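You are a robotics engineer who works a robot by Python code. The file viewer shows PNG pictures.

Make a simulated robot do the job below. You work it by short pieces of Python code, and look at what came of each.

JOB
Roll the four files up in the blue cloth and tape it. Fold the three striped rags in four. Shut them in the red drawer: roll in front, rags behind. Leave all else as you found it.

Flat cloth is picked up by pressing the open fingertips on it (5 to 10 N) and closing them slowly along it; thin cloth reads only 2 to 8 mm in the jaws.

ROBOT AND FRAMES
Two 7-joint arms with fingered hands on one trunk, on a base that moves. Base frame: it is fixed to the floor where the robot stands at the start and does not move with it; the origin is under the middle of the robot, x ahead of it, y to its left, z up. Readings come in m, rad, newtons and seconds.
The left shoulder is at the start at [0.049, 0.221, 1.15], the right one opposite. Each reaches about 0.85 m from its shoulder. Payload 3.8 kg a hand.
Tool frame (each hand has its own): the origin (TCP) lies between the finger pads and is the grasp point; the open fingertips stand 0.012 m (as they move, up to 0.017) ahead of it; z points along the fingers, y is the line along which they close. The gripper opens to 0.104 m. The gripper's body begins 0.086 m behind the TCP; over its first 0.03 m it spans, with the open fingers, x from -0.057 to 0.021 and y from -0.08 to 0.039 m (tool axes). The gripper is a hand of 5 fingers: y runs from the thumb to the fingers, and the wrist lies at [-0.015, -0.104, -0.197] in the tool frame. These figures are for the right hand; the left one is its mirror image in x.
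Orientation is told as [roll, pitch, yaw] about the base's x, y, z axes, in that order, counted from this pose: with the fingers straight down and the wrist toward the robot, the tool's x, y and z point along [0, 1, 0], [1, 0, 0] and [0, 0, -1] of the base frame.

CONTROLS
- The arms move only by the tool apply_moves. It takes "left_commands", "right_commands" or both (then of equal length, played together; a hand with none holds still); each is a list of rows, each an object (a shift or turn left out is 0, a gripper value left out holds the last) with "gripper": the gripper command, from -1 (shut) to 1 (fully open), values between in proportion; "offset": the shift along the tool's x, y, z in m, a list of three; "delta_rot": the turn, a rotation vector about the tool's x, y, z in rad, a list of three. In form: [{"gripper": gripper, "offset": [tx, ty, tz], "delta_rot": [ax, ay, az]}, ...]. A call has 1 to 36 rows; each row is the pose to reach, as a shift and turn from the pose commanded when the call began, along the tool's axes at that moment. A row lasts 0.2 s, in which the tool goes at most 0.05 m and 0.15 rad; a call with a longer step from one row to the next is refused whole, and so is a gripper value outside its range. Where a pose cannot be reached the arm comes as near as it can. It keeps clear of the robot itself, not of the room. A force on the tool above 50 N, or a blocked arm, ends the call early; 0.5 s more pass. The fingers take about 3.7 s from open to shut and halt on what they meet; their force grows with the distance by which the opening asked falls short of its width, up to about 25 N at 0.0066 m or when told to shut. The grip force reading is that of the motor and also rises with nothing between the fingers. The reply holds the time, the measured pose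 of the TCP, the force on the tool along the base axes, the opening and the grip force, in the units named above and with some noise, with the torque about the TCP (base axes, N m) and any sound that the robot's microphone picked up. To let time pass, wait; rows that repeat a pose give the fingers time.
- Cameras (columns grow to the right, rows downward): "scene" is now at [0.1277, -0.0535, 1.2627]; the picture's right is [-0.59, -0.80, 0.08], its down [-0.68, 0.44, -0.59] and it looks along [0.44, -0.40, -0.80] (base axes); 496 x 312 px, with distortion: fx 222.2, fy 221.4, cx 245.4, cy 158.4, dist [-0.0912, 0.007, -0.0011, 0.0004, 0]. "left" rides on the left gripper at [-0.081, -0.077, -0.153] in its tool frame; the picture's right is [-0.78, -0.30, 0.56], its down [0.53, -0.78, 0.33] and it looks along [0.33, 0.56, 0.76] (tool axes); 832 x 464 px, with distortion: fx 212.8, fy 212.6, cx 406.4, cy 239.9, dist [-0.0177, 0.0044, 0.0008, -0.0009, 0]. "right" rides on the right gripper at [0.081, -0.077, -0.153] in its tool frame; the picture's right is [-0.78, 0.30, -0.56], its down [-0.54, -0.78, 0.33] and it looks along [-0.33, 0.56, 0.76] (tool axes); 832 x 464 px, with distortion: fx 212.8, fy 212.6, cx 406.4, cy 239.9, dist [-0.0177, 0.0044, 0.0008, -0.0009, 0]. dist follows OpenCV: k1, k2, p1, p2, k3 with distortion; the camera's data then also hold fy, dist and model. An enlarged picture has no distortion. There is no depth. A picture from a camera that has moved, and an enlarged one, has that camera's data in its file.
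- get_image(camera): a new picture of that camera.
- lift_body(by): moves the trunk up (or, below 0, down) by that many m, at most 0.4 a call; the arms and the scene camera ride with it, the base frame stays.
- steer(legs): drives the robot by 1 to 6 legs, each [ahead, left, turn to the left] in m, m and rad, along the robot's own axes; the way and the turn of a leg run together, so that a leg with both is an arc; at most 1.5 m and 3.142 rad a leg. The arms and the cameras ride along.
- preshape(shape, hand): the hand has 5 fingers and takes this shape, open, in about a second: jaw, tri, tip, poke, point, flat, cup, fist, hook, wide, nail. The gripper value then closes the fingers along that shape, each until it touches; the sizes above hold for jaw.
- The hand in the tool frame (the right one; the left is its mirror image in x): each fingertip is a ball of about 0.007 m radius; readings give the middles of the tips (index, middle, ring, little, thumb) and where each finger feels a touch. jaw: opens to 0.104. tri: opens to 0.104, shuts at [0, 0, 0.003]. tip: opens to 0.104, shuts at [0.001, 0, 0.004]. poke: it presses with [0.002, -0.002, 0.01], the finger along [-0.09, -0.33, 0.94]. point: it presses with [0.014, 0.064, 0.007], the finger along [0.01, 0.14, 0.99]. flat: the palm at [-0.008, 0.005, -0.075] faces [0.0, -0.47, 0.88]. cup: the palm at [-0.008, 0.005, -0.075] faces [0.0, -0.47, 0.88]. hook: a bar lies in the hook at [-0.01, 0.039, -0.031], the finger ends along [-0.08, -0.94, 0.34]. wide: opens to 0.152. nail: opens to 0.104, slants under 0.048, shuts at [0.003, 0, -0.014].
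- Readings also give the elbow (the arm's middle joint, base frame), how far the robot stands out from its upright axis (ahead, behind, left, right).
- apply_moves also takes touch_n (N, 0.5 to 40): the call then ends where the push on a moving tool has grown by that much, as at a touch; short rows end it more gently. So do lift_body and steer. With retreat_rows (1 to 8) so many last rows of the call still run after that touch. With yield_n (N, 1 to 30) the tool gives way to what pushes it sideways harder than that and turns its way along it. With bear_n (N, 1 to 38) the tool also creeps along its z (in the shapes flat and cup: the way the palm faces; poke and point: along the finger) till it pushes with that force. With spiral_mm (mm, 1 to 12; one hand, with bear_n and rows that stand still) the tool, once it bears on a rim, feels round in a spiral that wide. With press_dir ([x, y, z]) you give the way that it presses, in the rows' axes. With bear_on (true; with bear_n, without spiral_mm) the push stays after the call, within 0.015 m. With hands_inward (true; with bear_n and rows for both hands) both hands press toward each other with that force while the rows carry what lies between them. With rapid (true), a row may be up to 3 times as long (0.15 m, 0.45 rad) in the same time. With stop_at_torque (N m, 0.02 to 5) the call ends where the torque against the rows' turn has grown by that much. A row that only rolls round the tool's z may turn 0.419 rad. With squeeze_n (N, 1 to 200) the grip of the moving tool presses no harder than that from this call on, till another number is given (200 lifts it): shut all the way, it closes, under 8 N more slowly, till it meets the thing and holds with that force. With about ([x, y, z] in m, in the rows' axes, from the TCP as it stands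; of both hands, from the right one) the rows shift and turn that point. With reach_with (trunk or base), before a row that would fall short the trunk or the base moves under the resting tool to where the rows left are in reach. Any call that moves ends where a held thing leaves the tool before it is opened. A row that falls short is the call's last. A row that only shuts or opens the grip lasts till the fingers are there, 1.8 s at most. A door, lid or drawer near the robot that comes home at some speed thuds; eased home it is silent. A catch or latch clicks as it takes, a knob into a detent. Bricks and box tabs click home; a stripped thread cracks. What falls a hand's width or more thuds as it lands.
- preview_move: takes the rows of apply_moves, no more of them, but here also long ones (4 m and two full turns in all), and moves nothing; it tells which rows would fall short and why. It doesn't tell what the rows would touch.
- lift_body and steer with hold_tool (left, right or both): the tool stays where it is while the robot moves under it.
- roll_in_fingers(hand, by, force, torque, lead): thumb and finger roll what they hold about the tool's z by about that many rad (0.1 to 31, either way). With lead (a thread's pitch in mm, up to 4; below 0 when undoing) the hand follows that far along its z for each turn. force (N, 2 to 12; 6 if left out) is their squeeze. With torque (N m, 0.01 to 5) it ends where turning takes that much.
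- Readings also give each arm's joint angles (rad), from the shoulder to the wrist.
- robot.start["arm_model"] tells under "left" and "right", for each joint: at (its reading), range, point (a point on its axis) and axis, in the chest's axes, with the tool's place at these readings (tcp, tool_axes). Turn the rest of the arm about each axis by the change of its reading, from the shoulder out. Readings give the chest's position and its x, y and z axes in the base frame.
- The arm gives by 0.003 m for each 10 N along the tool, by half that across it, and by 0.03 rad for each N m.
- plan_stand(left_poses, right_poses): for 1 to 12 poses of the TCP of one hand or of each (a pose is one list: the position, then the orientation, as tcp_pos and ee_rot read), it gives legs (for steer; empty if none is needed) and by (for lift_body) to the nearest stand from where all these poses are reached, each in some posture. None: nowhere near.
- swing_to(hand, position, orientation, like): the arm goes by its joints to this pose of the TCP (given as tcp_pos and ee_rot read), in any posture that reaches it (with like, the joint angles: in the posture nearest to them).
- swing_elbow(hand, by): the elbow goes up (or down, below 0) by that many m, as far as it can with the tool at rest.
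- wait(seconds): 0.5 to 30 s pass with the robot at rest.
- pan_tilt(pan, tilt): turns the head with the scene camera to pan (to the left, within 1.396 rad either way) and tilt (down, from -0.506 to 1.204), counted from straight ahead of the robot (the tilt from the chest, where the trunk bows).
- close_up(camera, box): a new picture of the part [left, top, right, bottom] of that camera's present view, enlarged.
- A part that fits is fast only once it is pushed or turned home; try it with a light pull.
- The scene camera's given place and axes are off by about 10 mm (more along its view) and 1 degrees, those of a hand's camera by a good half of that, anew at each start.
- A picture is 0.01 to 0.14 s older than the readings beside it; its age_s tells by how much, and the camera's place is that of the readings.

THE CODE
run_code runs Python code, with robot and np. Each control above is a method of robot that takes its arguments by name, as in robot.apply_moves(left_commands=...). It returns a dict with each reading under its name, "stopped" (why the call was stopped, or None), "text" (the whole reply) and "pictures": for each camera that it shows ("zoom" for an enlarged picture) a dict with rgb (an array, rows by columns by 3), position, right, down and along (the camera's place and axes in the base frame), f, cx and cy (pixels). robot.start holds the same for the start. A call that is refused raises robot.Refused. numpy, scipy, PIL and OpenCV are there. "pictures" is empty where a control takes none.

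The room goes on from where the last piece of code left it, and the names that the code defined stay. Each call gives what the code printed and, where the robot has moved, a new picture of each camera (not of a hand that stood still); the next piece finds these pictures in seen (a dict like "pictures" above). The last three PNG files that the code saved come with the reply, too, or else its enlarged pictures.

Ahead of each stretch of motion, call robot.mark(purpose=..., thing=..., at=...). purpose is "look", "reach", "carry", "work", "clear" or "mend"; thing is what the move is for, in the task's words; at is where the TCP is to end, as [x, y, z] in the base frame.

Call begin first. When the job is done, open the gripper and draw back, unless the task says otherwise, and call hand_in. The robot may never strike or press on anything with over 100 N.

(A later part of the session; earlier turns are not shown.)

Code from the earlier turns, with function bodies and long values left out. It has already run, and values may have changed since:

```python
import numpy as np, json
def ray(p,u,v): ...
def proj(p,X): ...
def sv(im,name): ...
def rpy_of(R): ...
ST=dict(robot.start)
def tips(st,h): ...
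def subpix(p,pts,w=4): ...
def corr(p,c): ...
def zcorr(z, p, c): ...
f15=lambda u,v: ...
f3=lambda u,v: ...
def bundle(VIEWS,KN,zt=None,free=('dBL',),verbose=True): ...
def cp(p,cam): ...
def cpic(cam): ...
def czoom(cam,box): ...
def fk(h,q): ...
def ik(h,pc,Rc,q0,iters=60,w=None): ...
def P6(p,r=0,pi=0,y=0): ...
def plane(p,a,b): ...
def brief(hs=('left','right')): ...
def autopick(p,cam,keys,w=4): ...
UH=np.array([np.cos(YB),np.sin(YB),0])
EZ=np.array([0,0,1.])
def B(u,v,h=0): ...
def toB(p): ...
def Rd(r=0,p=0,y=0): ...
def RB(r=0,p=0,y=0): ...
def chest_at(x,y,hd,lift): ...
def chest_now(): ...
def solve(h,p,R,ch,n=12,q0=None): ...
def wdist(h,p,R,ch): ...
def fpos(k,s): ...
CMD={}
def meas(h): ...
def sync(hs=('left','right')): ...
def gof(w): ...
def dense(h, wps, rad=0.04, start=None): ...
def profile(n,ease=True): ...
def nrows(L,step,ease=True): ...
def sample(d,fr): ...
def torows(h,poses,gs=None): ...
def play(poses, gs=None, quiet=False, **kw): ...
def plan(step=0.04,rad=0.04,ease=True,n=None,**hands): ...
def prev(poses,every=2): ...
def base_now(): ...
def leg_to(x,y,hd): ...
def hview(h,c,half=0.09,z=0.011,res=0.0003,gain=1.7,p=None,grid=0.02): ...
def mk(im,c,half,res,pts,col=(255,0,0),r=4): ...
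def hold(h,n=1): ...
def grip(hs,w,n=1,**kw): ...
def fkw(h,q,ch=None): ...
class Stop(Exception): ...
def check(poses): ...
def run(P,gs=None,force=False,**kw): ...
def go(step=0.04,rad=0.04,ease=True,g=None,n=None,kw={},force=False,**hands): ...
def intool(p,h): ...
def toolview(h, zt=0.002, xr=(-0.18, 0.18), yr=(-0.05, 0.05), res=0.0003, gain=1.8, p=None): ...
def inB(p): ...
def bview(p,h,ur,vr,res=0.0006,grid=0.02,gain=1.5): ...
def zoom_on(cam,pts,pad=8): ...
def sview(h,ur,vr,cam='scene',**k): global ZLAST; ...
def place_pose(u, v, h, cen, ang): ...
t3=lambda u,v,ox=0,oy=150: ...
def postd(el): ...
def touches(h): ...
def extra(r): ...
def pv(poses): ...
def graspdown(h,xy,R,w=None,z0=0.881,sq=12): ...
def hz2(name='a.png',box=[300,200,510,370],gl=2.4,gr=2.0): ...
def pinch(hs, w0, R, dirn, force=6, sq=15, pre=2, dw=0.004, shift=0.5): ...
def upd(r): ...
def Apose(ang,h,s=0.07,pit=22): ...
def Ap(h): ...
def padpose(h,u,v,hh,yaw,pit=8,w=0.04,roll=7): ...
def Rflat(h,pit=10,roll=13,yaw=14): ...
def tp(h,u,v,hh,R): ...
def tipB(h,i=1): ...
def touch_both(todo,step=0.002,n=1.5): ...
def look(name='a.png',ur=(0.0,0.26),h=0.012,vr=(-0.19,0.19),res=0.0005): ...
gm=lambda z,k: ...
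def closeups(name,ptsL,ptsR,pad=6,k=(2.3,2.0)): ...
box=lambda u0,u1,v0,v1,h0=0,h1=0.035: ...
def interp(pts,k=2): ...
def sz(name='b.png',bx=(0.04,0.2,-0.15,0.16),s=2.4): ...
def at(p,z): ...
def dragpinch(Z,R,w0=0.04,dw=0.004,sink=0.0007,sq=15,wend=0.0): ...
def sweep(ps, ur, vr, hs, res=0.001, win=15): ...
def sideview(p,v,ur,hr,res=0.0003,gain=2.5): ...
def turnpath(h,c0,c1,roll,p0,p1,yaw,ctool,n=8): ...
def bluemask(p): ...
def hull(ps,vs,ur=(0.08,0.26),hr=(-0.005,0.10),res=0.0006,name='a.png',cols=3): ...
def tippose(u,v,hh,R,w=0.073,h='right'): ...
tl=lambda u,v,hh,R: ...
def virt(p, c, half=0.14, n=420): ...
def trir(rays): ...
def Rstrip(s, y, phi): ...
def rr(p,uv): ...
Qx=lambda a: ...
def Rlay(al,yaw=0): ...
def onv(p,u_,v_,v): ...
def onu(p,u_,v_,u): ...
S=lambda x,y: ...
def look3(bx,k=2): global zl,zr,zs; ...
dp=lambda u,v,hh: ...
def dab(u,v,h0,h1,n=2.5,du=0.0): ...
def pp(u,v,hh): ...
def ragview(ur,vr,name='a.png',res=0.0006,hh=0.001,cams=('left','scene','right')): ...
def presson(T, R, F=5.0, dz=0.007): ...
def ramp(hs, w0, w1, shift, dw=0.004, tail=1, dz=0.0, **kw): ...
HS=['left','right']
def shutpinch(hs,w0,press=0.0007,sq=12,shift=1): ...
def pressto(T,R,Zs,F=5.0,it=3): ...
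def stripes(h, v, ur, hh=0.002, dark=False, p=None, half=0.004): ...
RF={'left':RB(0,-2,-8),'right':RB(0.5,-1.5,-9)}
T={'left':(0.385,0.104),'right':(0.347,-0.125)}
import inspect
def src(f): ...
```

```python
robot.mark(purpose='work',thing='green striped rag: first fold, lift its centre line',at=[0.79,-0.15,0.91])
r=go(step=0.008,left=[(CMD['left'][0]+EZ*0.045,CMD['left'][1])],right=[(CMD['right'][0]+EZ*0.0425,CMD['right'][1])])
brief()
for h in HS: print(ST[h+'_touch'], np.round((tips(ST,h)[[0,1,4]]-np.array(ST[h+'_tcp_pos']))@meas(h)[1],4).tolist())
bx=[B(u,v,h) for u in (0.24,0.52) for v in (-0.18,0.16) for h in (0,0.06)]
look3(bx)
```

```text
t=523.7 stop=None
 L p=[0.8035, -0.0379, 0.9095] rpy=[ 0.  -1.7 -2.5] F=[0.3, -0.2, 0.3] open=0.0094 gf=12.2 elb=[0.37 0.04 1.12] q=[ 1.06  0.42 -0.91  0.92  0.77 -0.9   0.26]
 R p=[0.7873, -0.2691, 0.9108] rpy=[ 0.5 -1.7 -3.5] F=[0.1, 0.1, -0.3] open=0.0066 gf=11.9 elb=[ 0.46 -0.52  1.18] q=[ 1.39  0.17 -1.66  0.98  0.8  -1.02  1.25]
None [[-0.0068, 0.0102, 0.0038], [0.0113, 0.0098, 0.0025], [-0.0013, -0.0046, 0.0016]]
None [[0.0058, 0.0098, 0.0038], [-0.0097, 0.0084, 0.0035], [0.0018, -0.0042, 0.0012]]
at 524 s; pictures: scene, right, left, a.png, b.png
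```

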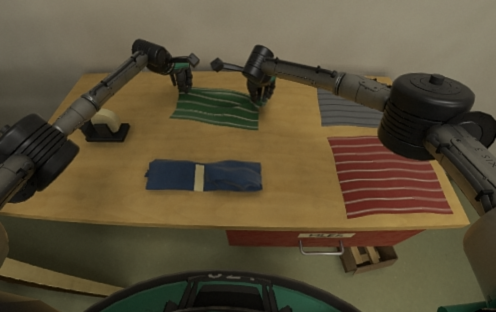

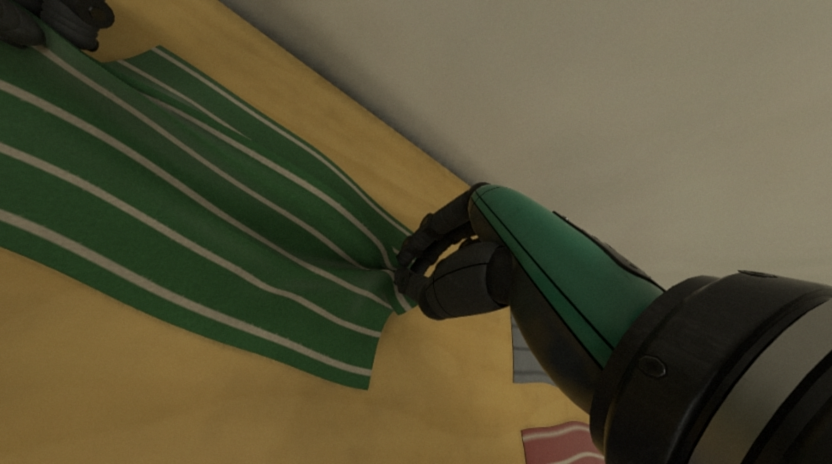

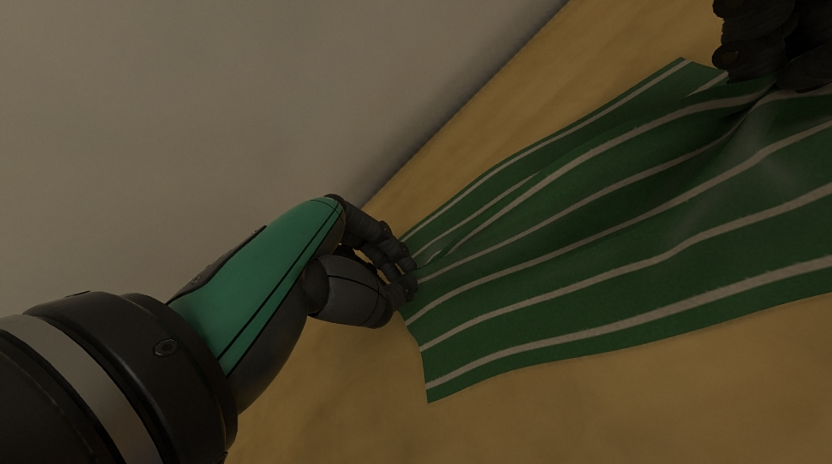

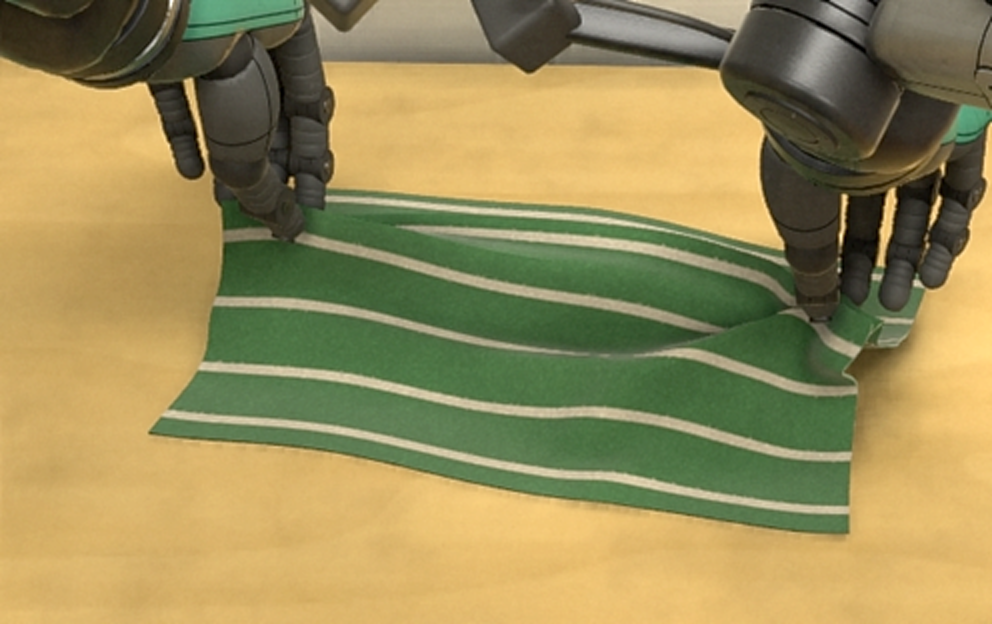

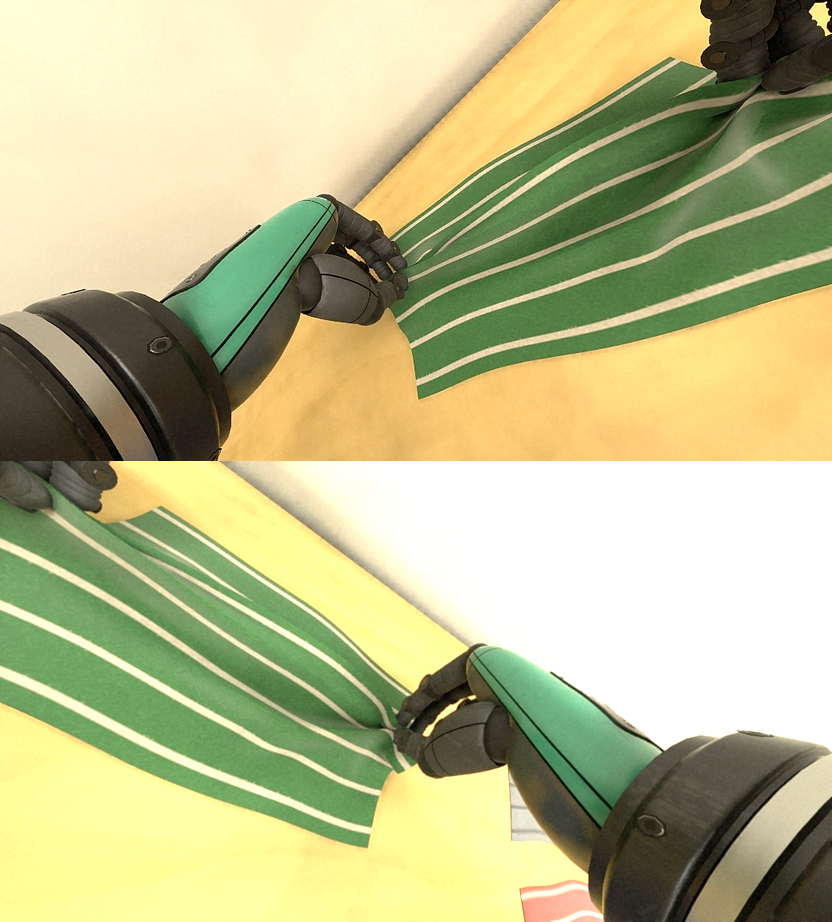

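```python
robot.mark(purpose='work',thing='green striped rag: first fold, lift till both halves hang',at=[0.80,-0.19,1.0])
pL,RL=CMD['left'];pR,RR=CMD['right']
print(toB(pL),toB(pR))
PL=[(pL+EZ*0.05,RL),(B(0.39,0.075,0.14),RB(0,-6,0))]
PR=[(pR+EZ*0.05,RR),(B(0.39,-0.16,0.143),RB(0,-6,0))]
r=go(step=0.018,left=PL,right=PR)
brief()
bx=[B(u,v,h) for u in (0.30,0.48) for v in (-0.22,0.14) for h in (0,0.16)]
look3(bx)
```

```text
[0.3993 0.102  0.0508] [ 0.3612 -0.1273  0.0528]
t=526.2 stop=None
 L p=[0.7972, -0.0654, 0.9984] rpy=[ 0.1 -5.5  5.1] F=[0.4, -0.8, 0.3] open=0.0094 gf=12.1 elb=[0.37 0.05 1.14] q=[ 1.1   0.47 -0.89  1.22  0.6  -1.13  0.58]
 R p=[0.8186, -0.2993, 1.0015] rpy=[-0.2 -6.3  5.1] F=[-0.1, 0.5, -0.3] open=0.0066 gf=12.1 elb=[ 0.47 -0.56  1.22] q=[ 1.51  0.32 -1.61  1.11  0.88 -0.99  1.02]
at 527 s; pictures: scene, right, left, a.png, b.png
```

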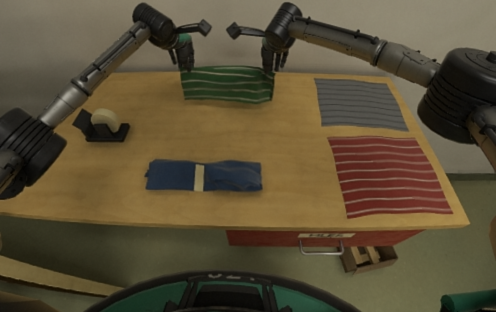

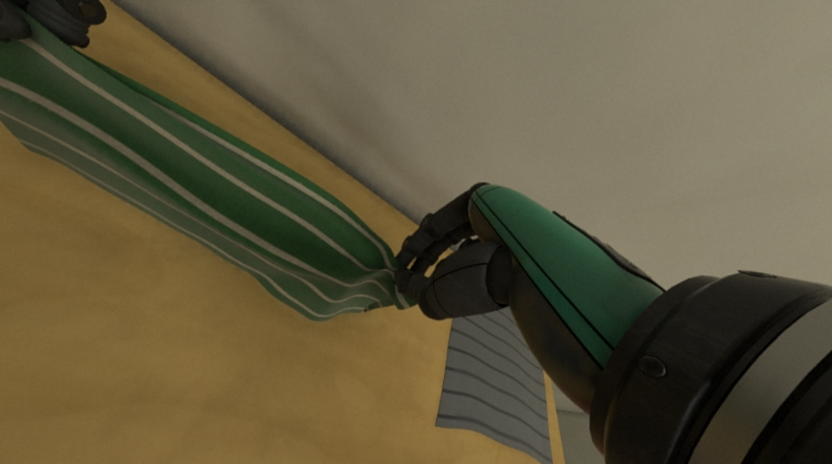

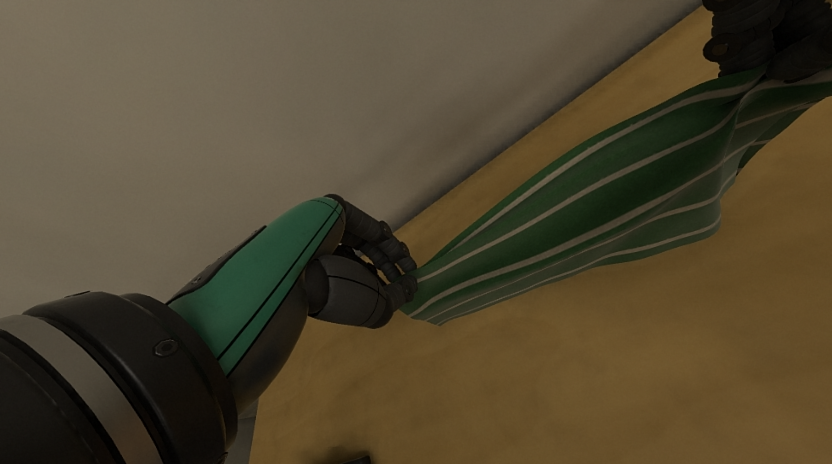

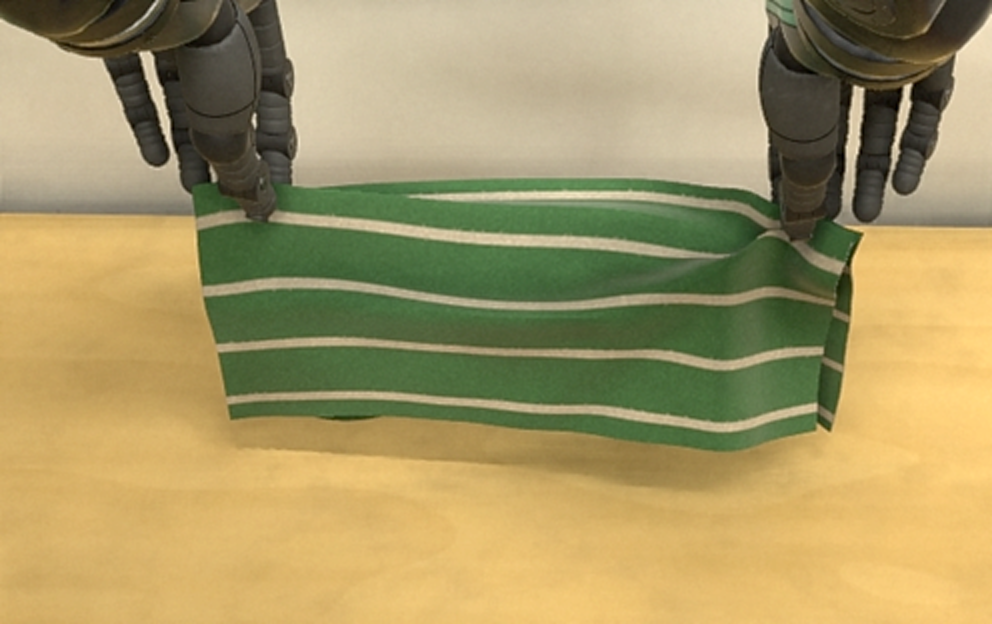

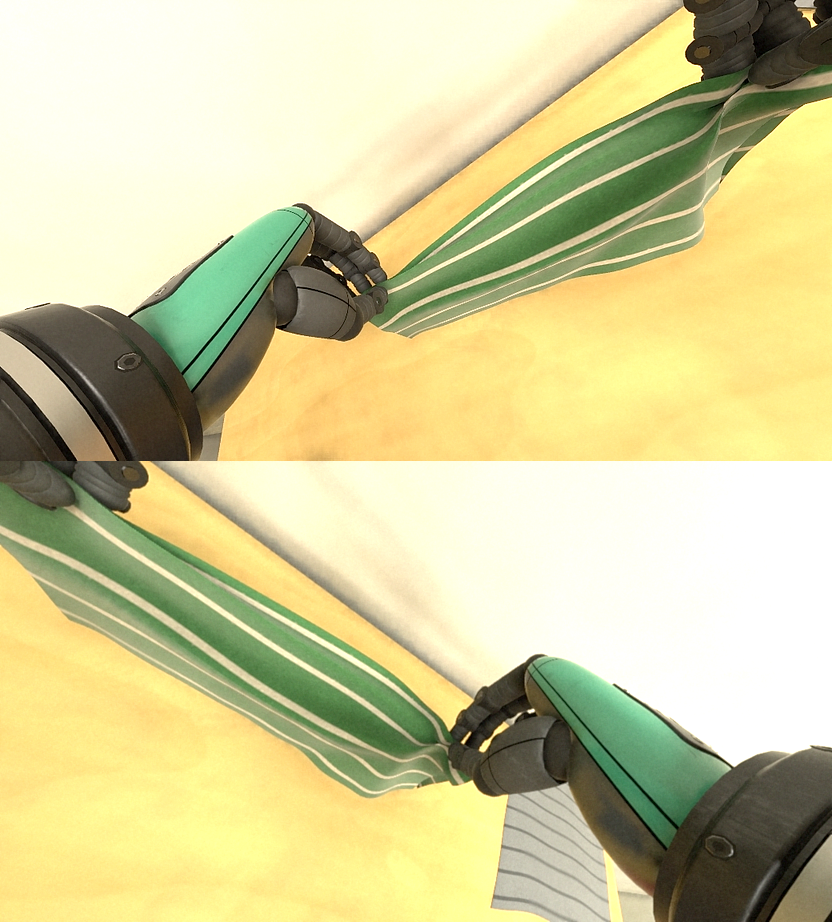

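```python
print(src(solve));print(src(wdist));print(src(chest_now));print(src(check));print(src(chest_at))
ch=chest_now()
for h,yw in (('right',90),('left',-90),('right',-90),('left',90)):
    for u,v in ((0.30,-0.05),(0.30,-0.15),(0.27,-0.15),(0.27,-0.05)):
        p=B(u,v,0.012);R=RB(0,-2,yw)
        print(h,yw,u,v,round(wdist(h,p,R,ch),3),solve(h,p,R,ch))
```

```text
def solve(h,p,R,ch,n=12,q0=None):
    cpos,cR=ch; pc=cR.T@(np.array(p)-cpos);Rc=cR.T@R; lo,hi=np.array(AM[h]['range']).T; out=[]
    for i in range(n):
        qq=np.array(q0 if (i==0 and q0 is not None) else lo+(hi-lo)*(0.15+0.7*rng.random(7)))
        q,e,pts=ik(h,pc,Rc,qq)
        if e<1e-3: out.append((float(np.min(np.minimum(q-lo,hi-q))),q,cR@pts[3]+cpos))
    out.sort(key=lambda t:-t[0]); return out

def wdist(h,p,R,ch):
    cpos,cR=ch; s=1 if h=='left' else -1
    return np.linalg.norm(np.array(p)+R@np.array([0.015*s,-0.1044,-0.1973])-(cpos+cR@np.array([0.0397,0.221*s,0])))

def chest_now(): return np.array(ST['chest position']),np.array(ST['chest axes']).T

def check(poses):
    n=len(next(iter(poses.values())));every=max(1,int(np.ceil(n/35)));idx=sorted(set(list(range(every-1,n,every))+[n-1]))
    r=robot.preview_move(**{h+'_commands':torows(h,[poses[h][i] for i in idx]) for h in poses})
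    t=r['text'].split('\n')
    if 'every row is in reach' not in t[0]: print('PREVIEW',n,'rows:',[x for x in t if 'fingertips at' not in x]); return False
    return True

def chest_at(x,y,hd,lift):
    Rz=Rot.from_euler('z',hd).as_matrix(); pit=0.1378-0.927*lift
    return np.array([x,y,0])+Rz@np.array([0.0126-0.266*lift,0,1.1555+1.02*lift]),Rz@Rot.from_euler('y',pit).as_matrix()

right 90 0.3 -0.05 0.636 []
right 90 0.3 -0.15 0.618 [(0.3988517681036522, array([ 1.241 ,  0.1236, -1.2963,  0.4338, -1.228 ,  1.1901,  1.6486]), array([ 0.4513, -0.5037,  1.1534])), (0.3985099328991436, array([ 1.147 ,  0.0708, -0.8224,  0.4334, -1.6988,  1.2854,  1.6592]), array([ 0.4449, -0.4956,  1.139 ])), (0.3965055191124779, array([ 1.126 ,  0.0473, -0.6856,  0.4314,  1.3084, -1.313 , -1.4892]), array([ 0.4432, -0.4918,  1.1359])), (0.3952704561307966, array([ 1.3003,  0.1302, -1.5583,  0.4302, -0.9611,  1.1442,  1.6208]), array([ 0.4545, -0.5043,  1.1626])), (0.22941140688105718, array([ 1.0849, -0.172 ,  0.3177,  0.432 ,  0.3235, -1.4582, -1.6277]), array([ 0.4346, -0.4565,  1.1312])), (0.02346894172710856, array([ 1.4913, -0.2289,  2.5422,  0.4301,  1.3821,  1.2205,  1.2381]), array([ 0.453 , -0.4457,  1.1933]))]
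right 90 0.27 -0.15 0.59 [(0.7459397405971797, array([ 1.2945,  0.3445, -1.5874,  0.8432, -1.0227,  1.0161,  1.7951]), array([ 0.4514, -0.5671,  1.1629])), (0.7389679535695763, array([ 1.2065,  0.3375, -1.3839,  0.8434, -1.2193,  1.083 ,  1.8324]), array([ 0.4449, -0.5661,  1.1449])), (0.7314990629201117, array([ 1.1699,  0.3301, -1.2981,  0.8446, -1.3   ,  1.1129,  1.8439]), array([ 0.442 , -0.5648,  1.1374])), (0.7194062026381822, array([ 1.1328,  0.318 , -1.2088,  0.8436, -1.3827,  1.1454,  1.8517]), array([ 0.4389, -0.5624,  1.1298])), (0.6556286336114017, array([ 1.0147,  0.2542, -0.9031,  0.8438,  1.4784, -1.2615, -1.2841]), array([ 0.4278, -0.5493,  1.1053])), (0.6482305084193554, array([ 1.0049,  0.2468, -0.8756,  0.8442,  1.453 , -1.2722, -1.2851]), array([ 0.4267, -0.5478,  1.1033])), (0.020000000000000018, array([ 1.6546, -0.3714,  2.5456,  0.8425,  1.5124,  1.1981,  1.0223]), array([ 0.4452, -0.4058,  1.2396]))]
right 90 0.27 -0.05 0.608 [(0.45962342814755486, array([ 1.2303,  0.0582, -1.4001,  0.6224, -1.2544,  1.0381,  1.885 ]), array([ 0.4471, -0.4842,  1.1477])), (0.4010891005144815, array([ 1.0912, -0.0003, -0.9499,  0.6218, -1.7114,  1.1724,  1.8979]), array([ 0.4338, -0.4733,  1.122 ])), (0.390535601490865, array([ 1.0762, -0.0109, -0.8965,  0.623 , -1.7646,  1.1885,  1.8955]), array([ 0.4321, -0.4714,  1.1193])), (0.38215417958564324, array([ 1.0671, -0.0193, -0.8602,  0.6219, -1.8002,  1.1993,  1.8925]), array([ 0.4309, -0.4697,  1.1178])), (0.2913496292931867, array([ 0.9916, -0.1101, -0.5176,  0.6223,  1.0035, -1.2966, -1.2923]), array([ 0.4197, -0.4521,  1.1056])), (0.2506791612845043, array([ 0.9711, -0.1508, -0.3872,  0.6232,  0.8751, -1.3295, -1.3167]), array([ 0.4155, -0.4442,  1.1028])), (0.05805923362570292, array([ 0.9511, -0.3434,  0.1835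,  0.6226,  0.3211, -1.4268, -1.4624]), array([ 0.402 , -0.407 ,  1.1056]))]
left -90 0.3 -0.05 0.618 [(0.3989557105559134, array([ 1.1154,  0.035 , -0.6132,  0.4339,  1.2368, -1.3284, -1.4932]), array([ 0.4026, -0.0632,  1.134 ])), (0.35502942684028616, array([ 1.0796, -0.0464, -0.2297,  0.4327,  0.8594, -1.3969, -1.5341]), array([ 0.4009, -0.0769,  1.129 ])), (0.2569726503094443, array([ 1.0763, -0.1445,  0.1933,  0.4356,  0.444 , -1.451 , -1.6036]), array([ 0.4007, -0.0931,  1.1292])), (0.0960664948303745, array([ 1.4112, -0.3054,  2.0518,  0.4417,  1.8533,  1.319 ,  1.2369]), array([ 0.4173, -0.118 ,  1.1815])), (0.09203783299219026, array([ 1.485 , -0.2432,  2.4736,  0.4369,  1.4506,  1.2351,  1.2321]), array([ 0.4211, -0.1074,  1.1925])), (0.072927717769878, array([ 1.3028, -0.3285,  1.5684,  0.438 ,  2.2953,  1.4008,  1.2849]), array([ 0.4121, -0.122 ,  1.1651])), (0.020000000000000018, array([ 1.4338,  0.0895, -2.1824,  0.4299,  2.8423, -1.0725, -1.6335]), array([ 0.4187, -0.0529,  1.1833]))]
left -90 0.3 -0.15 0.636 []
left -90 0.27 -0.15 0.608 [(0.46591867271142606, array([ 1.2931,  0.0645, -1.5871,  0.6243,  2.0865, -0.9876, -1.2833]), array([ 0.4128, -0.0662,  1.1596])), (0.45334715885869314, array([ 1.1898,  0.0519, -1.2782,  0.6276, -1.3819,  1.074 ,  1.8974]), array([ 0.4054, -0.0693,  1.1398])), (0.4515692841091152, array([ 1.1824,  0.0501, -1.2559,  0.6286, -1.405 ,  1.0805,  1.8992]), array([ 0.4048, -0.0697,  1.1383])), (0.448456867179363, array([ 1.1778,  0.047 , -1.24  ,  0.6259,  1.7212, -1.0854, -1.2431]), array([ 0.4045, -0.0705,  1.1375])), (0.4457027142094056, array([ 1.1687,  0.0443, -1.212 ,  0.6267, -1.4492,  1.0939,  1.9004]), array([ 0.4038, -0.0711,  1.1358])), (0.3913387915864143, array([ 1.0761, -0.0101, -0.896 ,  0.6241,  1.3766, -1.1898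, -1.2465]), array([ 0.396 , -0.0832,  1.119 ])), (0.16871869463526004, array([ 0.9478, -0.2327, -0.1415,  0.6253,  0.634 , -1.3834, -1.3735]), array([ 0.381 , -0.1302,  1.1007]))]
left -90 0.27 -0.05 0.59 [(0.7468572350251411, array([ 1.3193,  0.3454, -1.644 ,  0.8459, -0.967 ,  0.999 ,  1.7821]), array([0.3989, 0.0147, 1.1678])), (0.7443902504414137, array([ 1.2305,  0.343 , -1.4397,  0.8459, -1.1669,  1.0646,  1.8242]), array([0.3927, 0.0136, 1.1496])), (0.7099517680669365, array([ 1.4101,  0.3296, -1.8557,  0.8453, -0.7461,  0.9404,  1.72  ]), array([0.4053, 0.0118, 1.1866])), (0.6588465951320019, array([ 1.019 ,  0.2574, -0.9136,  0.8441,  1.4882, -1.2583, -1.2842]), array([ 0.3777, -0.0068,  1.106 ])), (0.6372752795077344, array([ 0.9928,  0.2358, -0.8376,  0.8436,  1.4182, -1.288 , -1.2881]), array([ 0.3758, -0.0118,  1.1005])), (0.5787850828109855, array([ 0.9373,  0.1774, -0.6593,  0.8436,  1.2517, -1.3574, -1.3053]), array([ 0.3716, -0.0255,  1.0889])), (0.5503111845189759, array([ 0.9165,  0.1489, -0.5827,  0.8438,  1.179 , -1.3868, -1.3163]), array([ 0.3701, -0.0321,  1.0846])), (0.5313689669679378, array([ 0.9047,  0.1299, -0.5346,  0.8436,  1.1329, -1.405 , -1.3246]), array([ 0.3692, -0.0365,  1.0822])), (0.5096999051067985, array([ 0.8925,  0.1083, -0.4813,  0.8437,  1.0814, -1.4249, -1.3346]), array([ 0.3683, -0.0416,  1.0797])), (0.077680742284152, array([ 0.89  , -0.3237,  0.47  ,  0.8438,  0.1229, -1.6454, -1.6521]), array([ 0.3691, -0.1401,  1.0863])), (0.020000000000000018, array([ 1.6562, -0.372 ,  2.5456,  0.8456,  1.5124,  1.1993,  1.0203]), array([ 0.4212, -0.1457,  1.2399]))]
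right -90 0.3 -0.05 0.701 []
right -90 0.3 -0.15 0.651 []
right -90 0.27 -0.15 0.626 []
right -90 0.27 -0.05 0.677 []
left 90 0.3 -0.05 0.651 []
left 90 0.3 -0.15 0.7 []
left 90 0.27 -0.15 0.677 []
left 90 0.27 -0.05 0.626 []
at 527 s; pictures: none, as the robot has not moved
```

```python
def laypath(h,v,pts,yaw=0,roll=0):
    dz=0.003 if h=='right' else 0.0
    return [(B(u,v if np.isscalar(v) else v[i],hh+dz),RB(roll,p,yaw)) for i,(u,hh,p) in enumerate(pts)]
pts=[(0.40,0.125,-8),(0.375,0.098,-12),(0.33,0.068,-18),(0.28,0.04,-25),(0.235,0.02,-30)]
robot.mark(purpose='work',thing='green striped rag: first fold, lay it down doubled',at=B(0.235,-0.15,0.02).tolist())
r=go(step=0.018,left=laypath('left',-0.03,pts),right=laypath('right',-0.265,pts))
brief()
ragview((0.17,0.45),(-0.33,0.05),'c.png',res=0.0007,hh=0.004)
bx=[B(u,v,h) for u in (0.18,0.40) for v in (-0.32,0.03) for h in (0,0.05)]
look3(bx)
```

```text
t=531.2 stop=None
 L p=[0.6515, -0.1852, 0.8788] rpy=[ -0.1 -29.5   5.5] F=[0.3, -0.5, 0.6] open=0.0094 gf=12.5 elb=[0.26 0.07 1.04] q=[ 0.58  0.59 -1.15  1.82 -0.41 -1.09  1.4 ]
 R p=[0.6737, -0.4184, 0.8809] rpy=[ -0.4 -30.3   5.5] F=[-0.1, 0.5, -0.1] open=0.0066 gf=11.9 elb=[ 0.36 -0.72  1.14] q=[ 1.06  0.92 -1.71  1.91 -0.32 -1.04  1.82]
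at 531 s; pictures: scene, right, left, c.png, a.png, b.png
```

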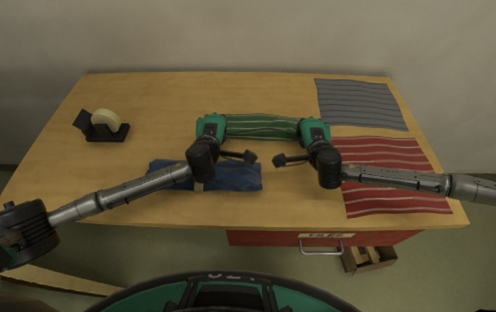

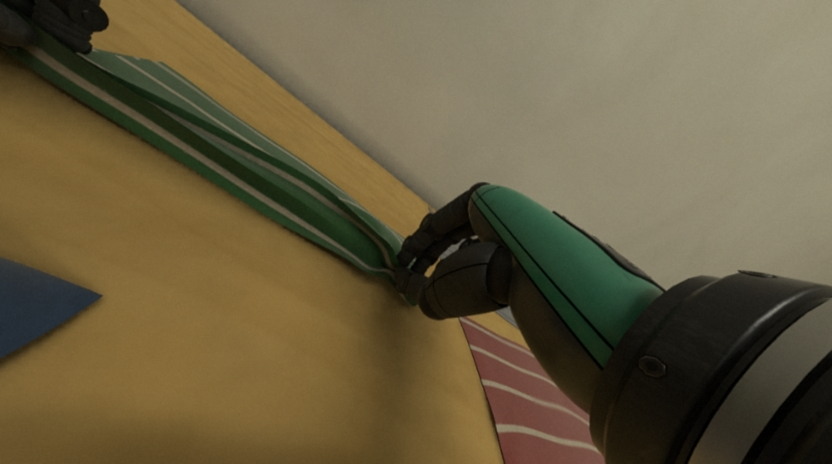

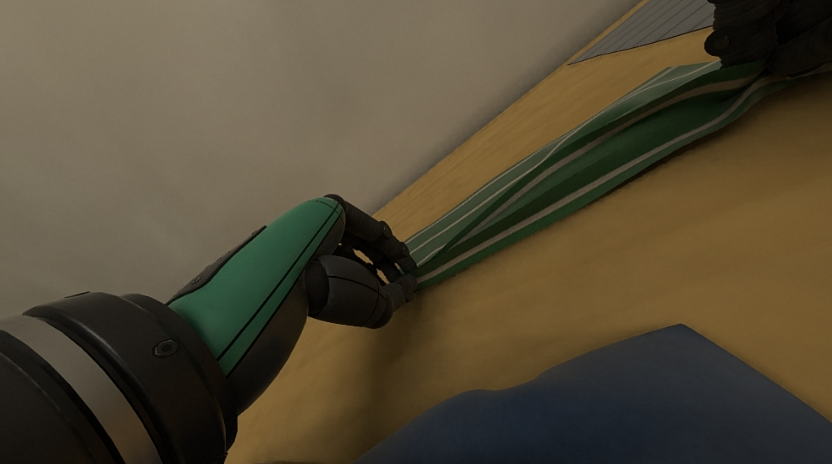

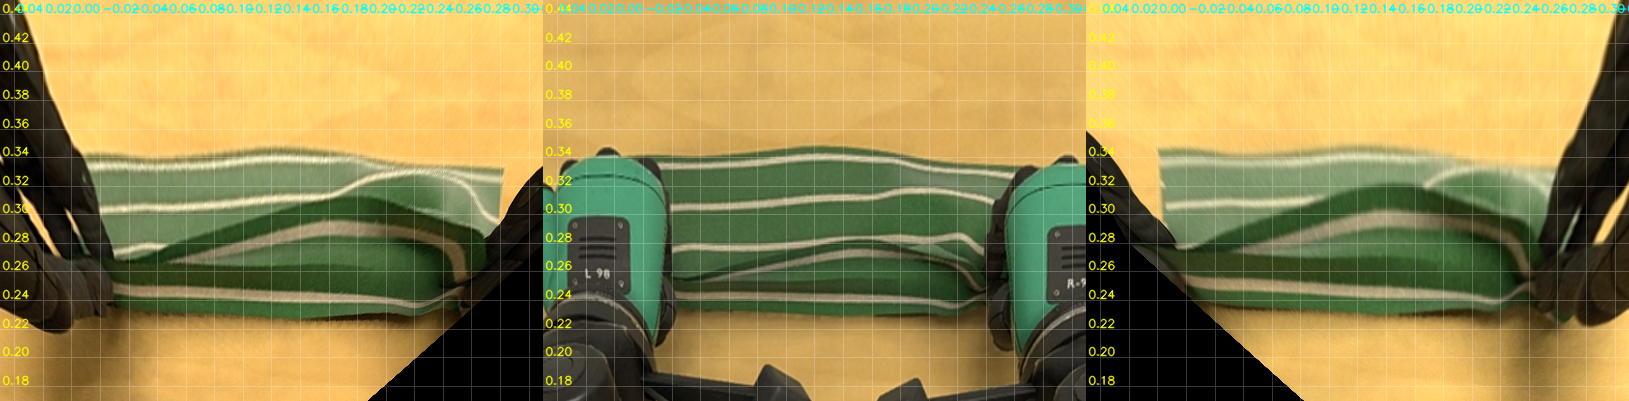

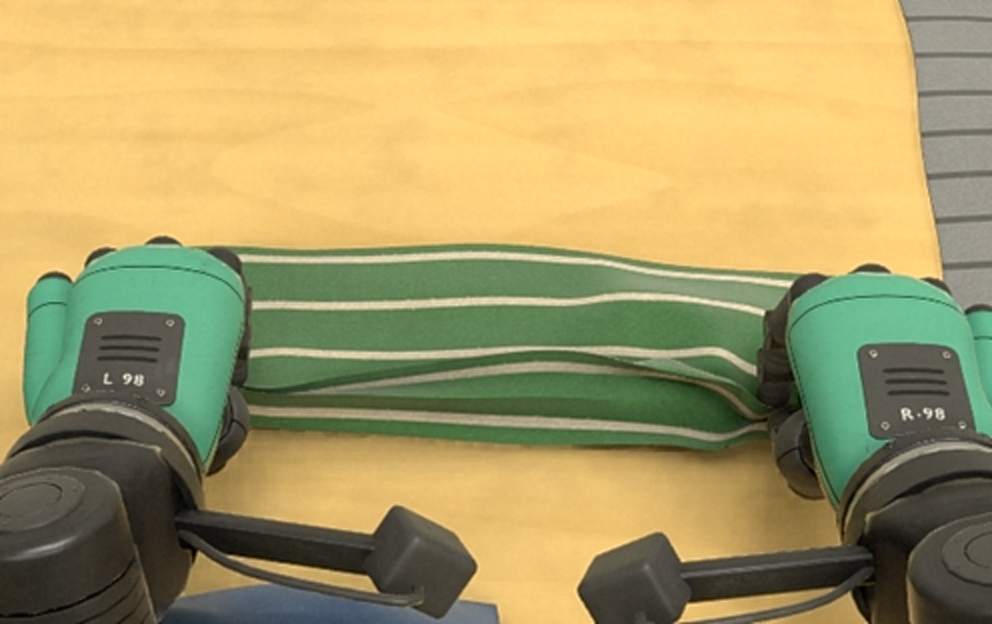

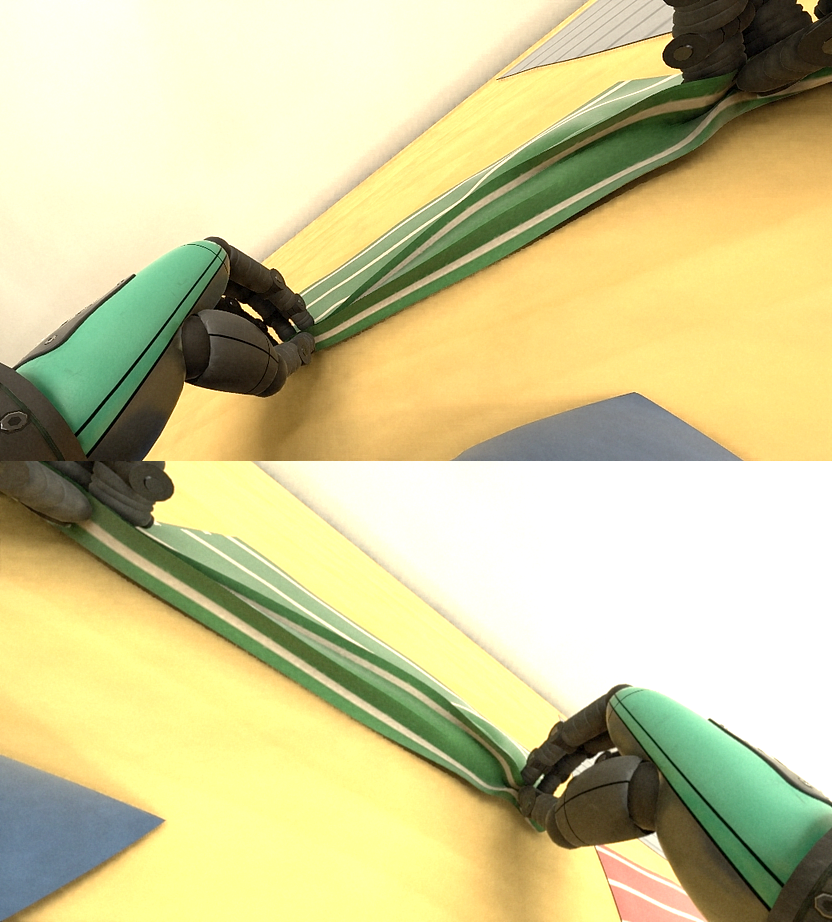

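```python
robot.mark(purpose='clear',thing='green striped rag: let go of the first fold',at=B(0.2,-0.2,0.1).tolist())
P={};G={}
for h in HS:
    p,R=CMD[h]
    P[h]=[(p+EZ*0.002*k,R) for k in (0.5,1,1.5,2)]+[(p+EZ*0.004-UH*0.006*k+EZ*0.001*k,R) for k in (1,2,3,4)]
    G[h]=[gof(0.028)]*8
r=run(P,G)
robot.mark(purpose='reach',thing='green striped rag: second fold',at=B(0.27,-0.17,0.10).tolist())
pL,RL=CMD['left'];pR,RR=CMD['right']
r=go(step=0.03,left=[(pL-UH*0.012+EZ*0.035,RL),(B(0.19,0.03,0.10),RB(0,-20,-10)),(B(0.2,0.08,0.12),RB(0,-15,-20))],
     right=[(pR-UH*0.012+EZ*0.035,RR),(B(0.22,-0.24,0.10),RB(0,-15,30)),(B(0.265,-0.18,0.11),RB(0,-2,90))],g={'left':0.03,'right':0.03})
brief()
ragview((0.17,0.40),(-0.33,0.05),'c.png',res=0.0007,hh=0.006)
bx=[B(u,v,h) for u in (0.18,0.38) for v in (-0.32,0.03) for h in (0,0.05)]
look3(bx)
```

```text
t=537.7 stop=None
 L p=[0.6075, -0.078, 0.9795] rpy=[ -0.3 -15.  -14.2] F=[0.1, -0.5, 0.6] open=0.0311 gf=0.0 elb=[0.21 0.19 1.16] q=[ 0.77  1.17 -0.99  2.14  0.61 -0.8   0.78]
 R p=[0.6946, -0.3305, 0.9679] rpy=[-0.1 -1.9 95.3] F=[0.1, -0.2, -0.2] open=0.0269 gf=0.1 elb=[ 0.45 -0.62  1.23] q=[ 1.53  0.53 -1.72  1.12  2.23 -1.05 -1.22]
at 538 s; pictures: scene, right, left, c.png, a.png, b.png
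```

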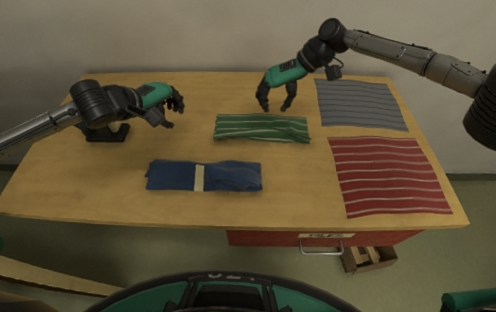

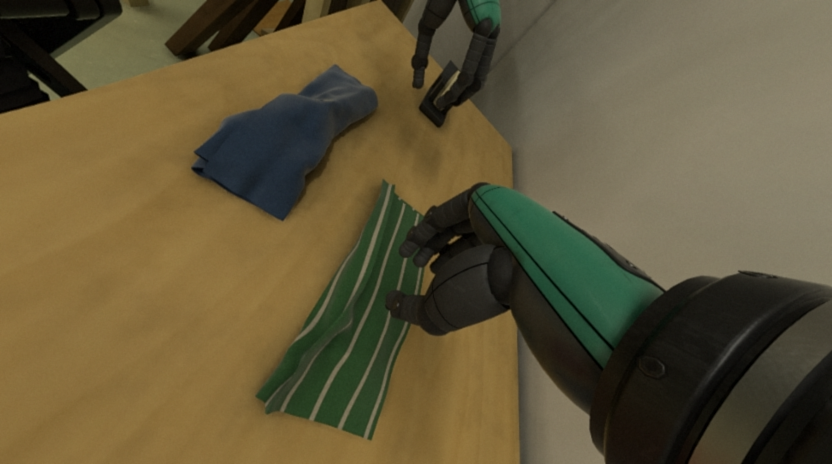

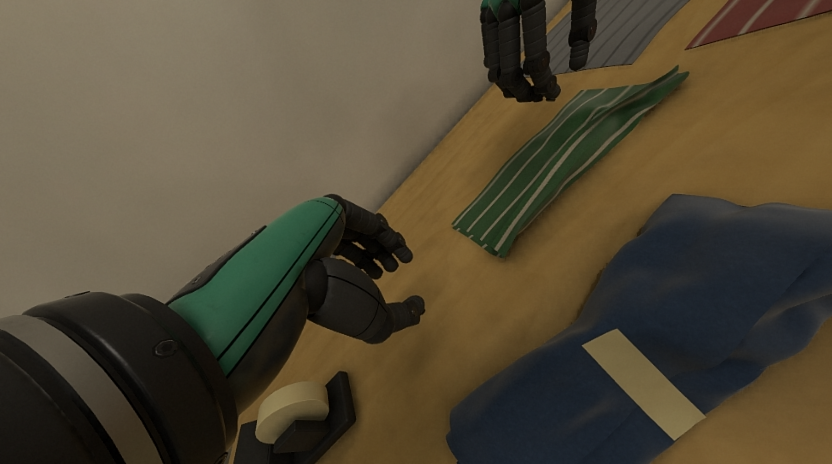

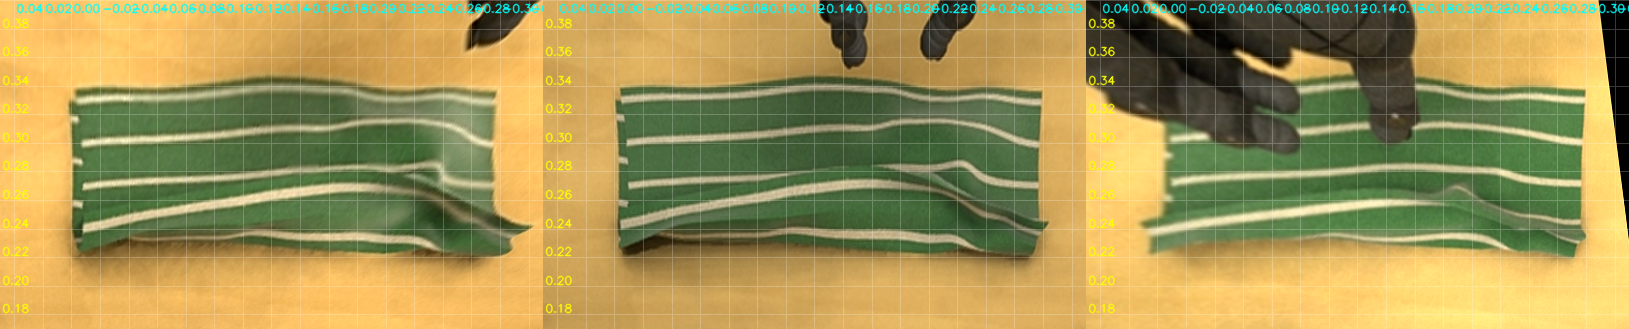

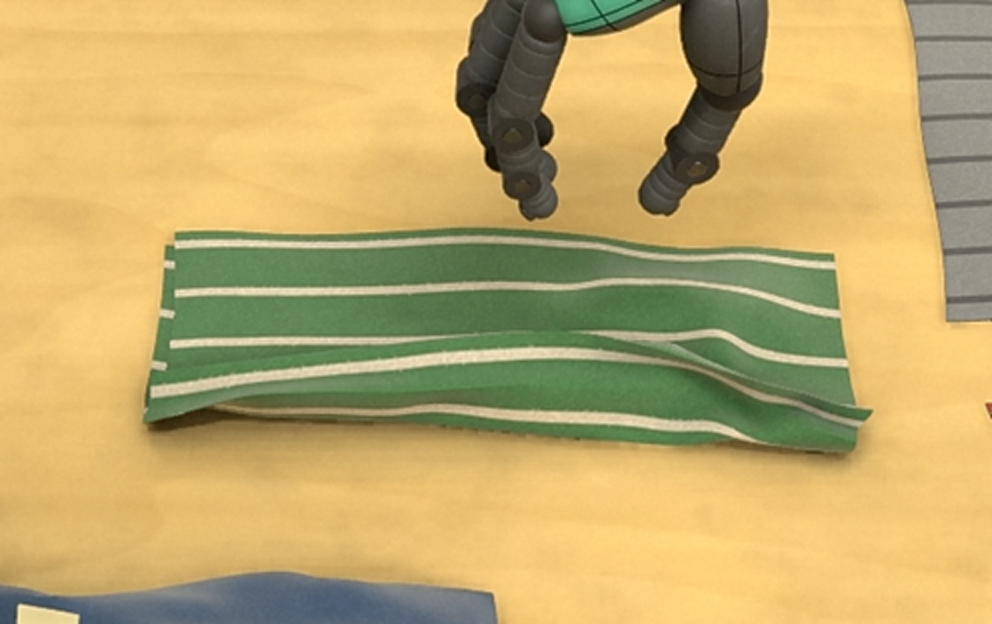

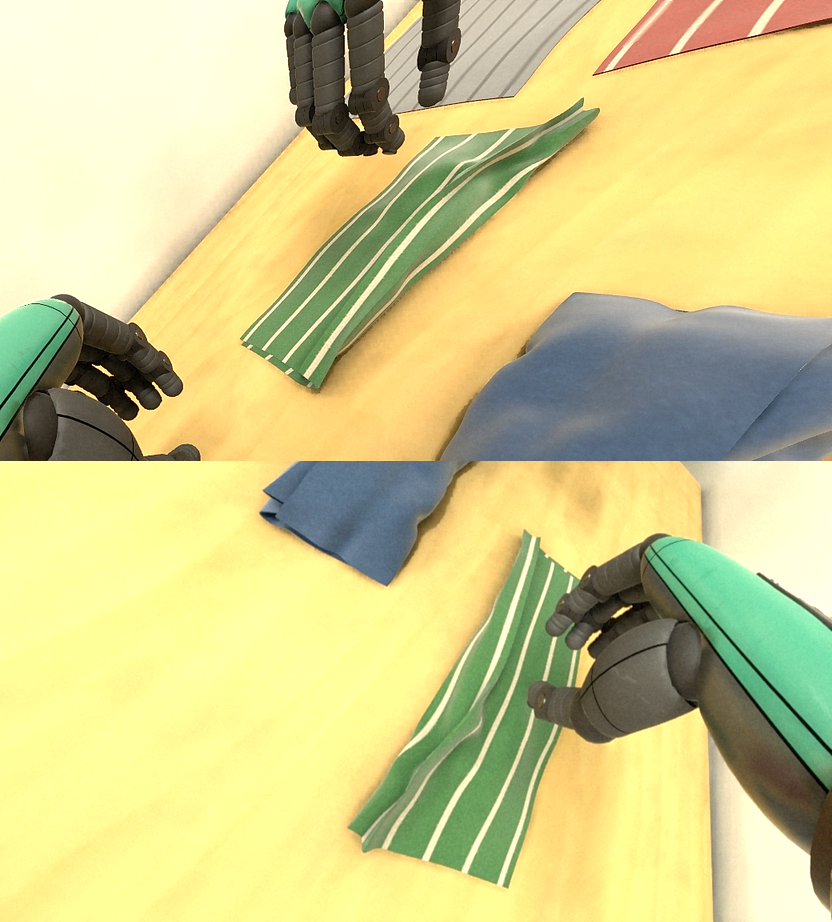

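```python
bx=[B(u,v,h) for u in (0.21,0.35) for v in (-0.29,0.01) for h in (0,0.03)]
a=zoom_on('left',bx,2);b=zoom_on('right',bx,2)
sv(gm(a,2.2),'a.png');sv(gm(b,2.0),'b.png')
print(a['rgb'].shape,b['rgb'].shape,toB(a['position']),toB(b['position']))
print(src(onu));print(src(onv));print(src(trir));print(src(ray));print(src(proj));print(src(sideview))
```

```text
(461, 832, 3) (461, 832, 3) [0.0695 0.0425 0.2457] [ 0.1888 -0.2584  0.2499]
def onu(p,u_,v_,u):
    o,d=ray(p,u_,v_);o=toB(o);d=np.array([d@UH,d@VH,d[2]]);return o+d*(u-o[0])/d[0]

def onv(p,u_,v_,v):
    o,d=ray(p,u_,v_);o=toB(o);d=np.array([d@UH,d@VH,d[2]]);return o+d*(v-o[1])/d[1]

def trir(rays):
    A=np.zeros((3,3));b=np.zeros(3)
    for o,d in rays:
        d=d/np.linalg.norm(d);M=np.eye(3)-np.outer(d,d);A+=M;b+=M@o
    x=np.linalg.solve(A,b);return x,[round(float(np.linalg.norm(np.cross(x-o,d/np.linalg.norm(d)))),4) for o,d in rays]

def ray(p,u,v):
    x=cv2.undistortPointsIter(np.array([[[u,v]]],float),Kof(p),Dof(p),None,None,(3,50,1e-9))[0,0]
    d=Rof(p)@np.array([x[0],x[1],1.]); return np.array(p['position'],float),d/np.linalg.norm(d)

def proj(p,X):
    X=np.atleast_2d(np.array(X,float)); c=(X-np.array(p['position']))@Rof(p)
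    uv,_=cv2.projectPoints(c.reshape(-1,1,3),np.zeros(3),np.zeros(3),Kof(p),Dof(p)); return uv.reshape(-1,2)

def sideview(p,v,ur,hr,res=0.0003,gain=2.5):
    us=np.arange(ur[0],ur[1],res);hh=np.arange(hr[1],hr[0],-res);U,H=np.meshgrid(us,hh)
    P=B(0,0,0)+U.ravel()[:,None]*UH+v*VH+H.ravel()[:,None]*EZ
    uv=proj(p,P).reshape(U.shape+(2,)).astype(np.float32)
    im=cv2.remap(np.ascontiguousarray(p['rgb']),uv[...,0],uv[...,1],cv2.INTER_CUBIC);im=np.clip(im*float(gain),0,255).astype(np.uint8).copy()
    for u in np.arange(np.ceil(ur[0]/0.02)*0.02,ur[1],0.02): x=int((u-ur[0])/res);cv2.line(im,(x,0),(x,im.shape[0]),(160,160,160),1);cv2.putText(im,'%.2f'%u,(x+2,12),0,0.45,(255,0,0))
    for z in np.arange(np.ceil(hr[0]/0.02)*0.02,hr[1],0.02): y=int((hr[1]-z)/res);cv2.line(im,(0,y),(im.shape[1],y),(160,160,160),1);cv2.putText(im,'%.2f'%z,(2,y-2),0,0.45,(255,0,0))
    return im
at 538 s; pictures: a.png, b.png
```

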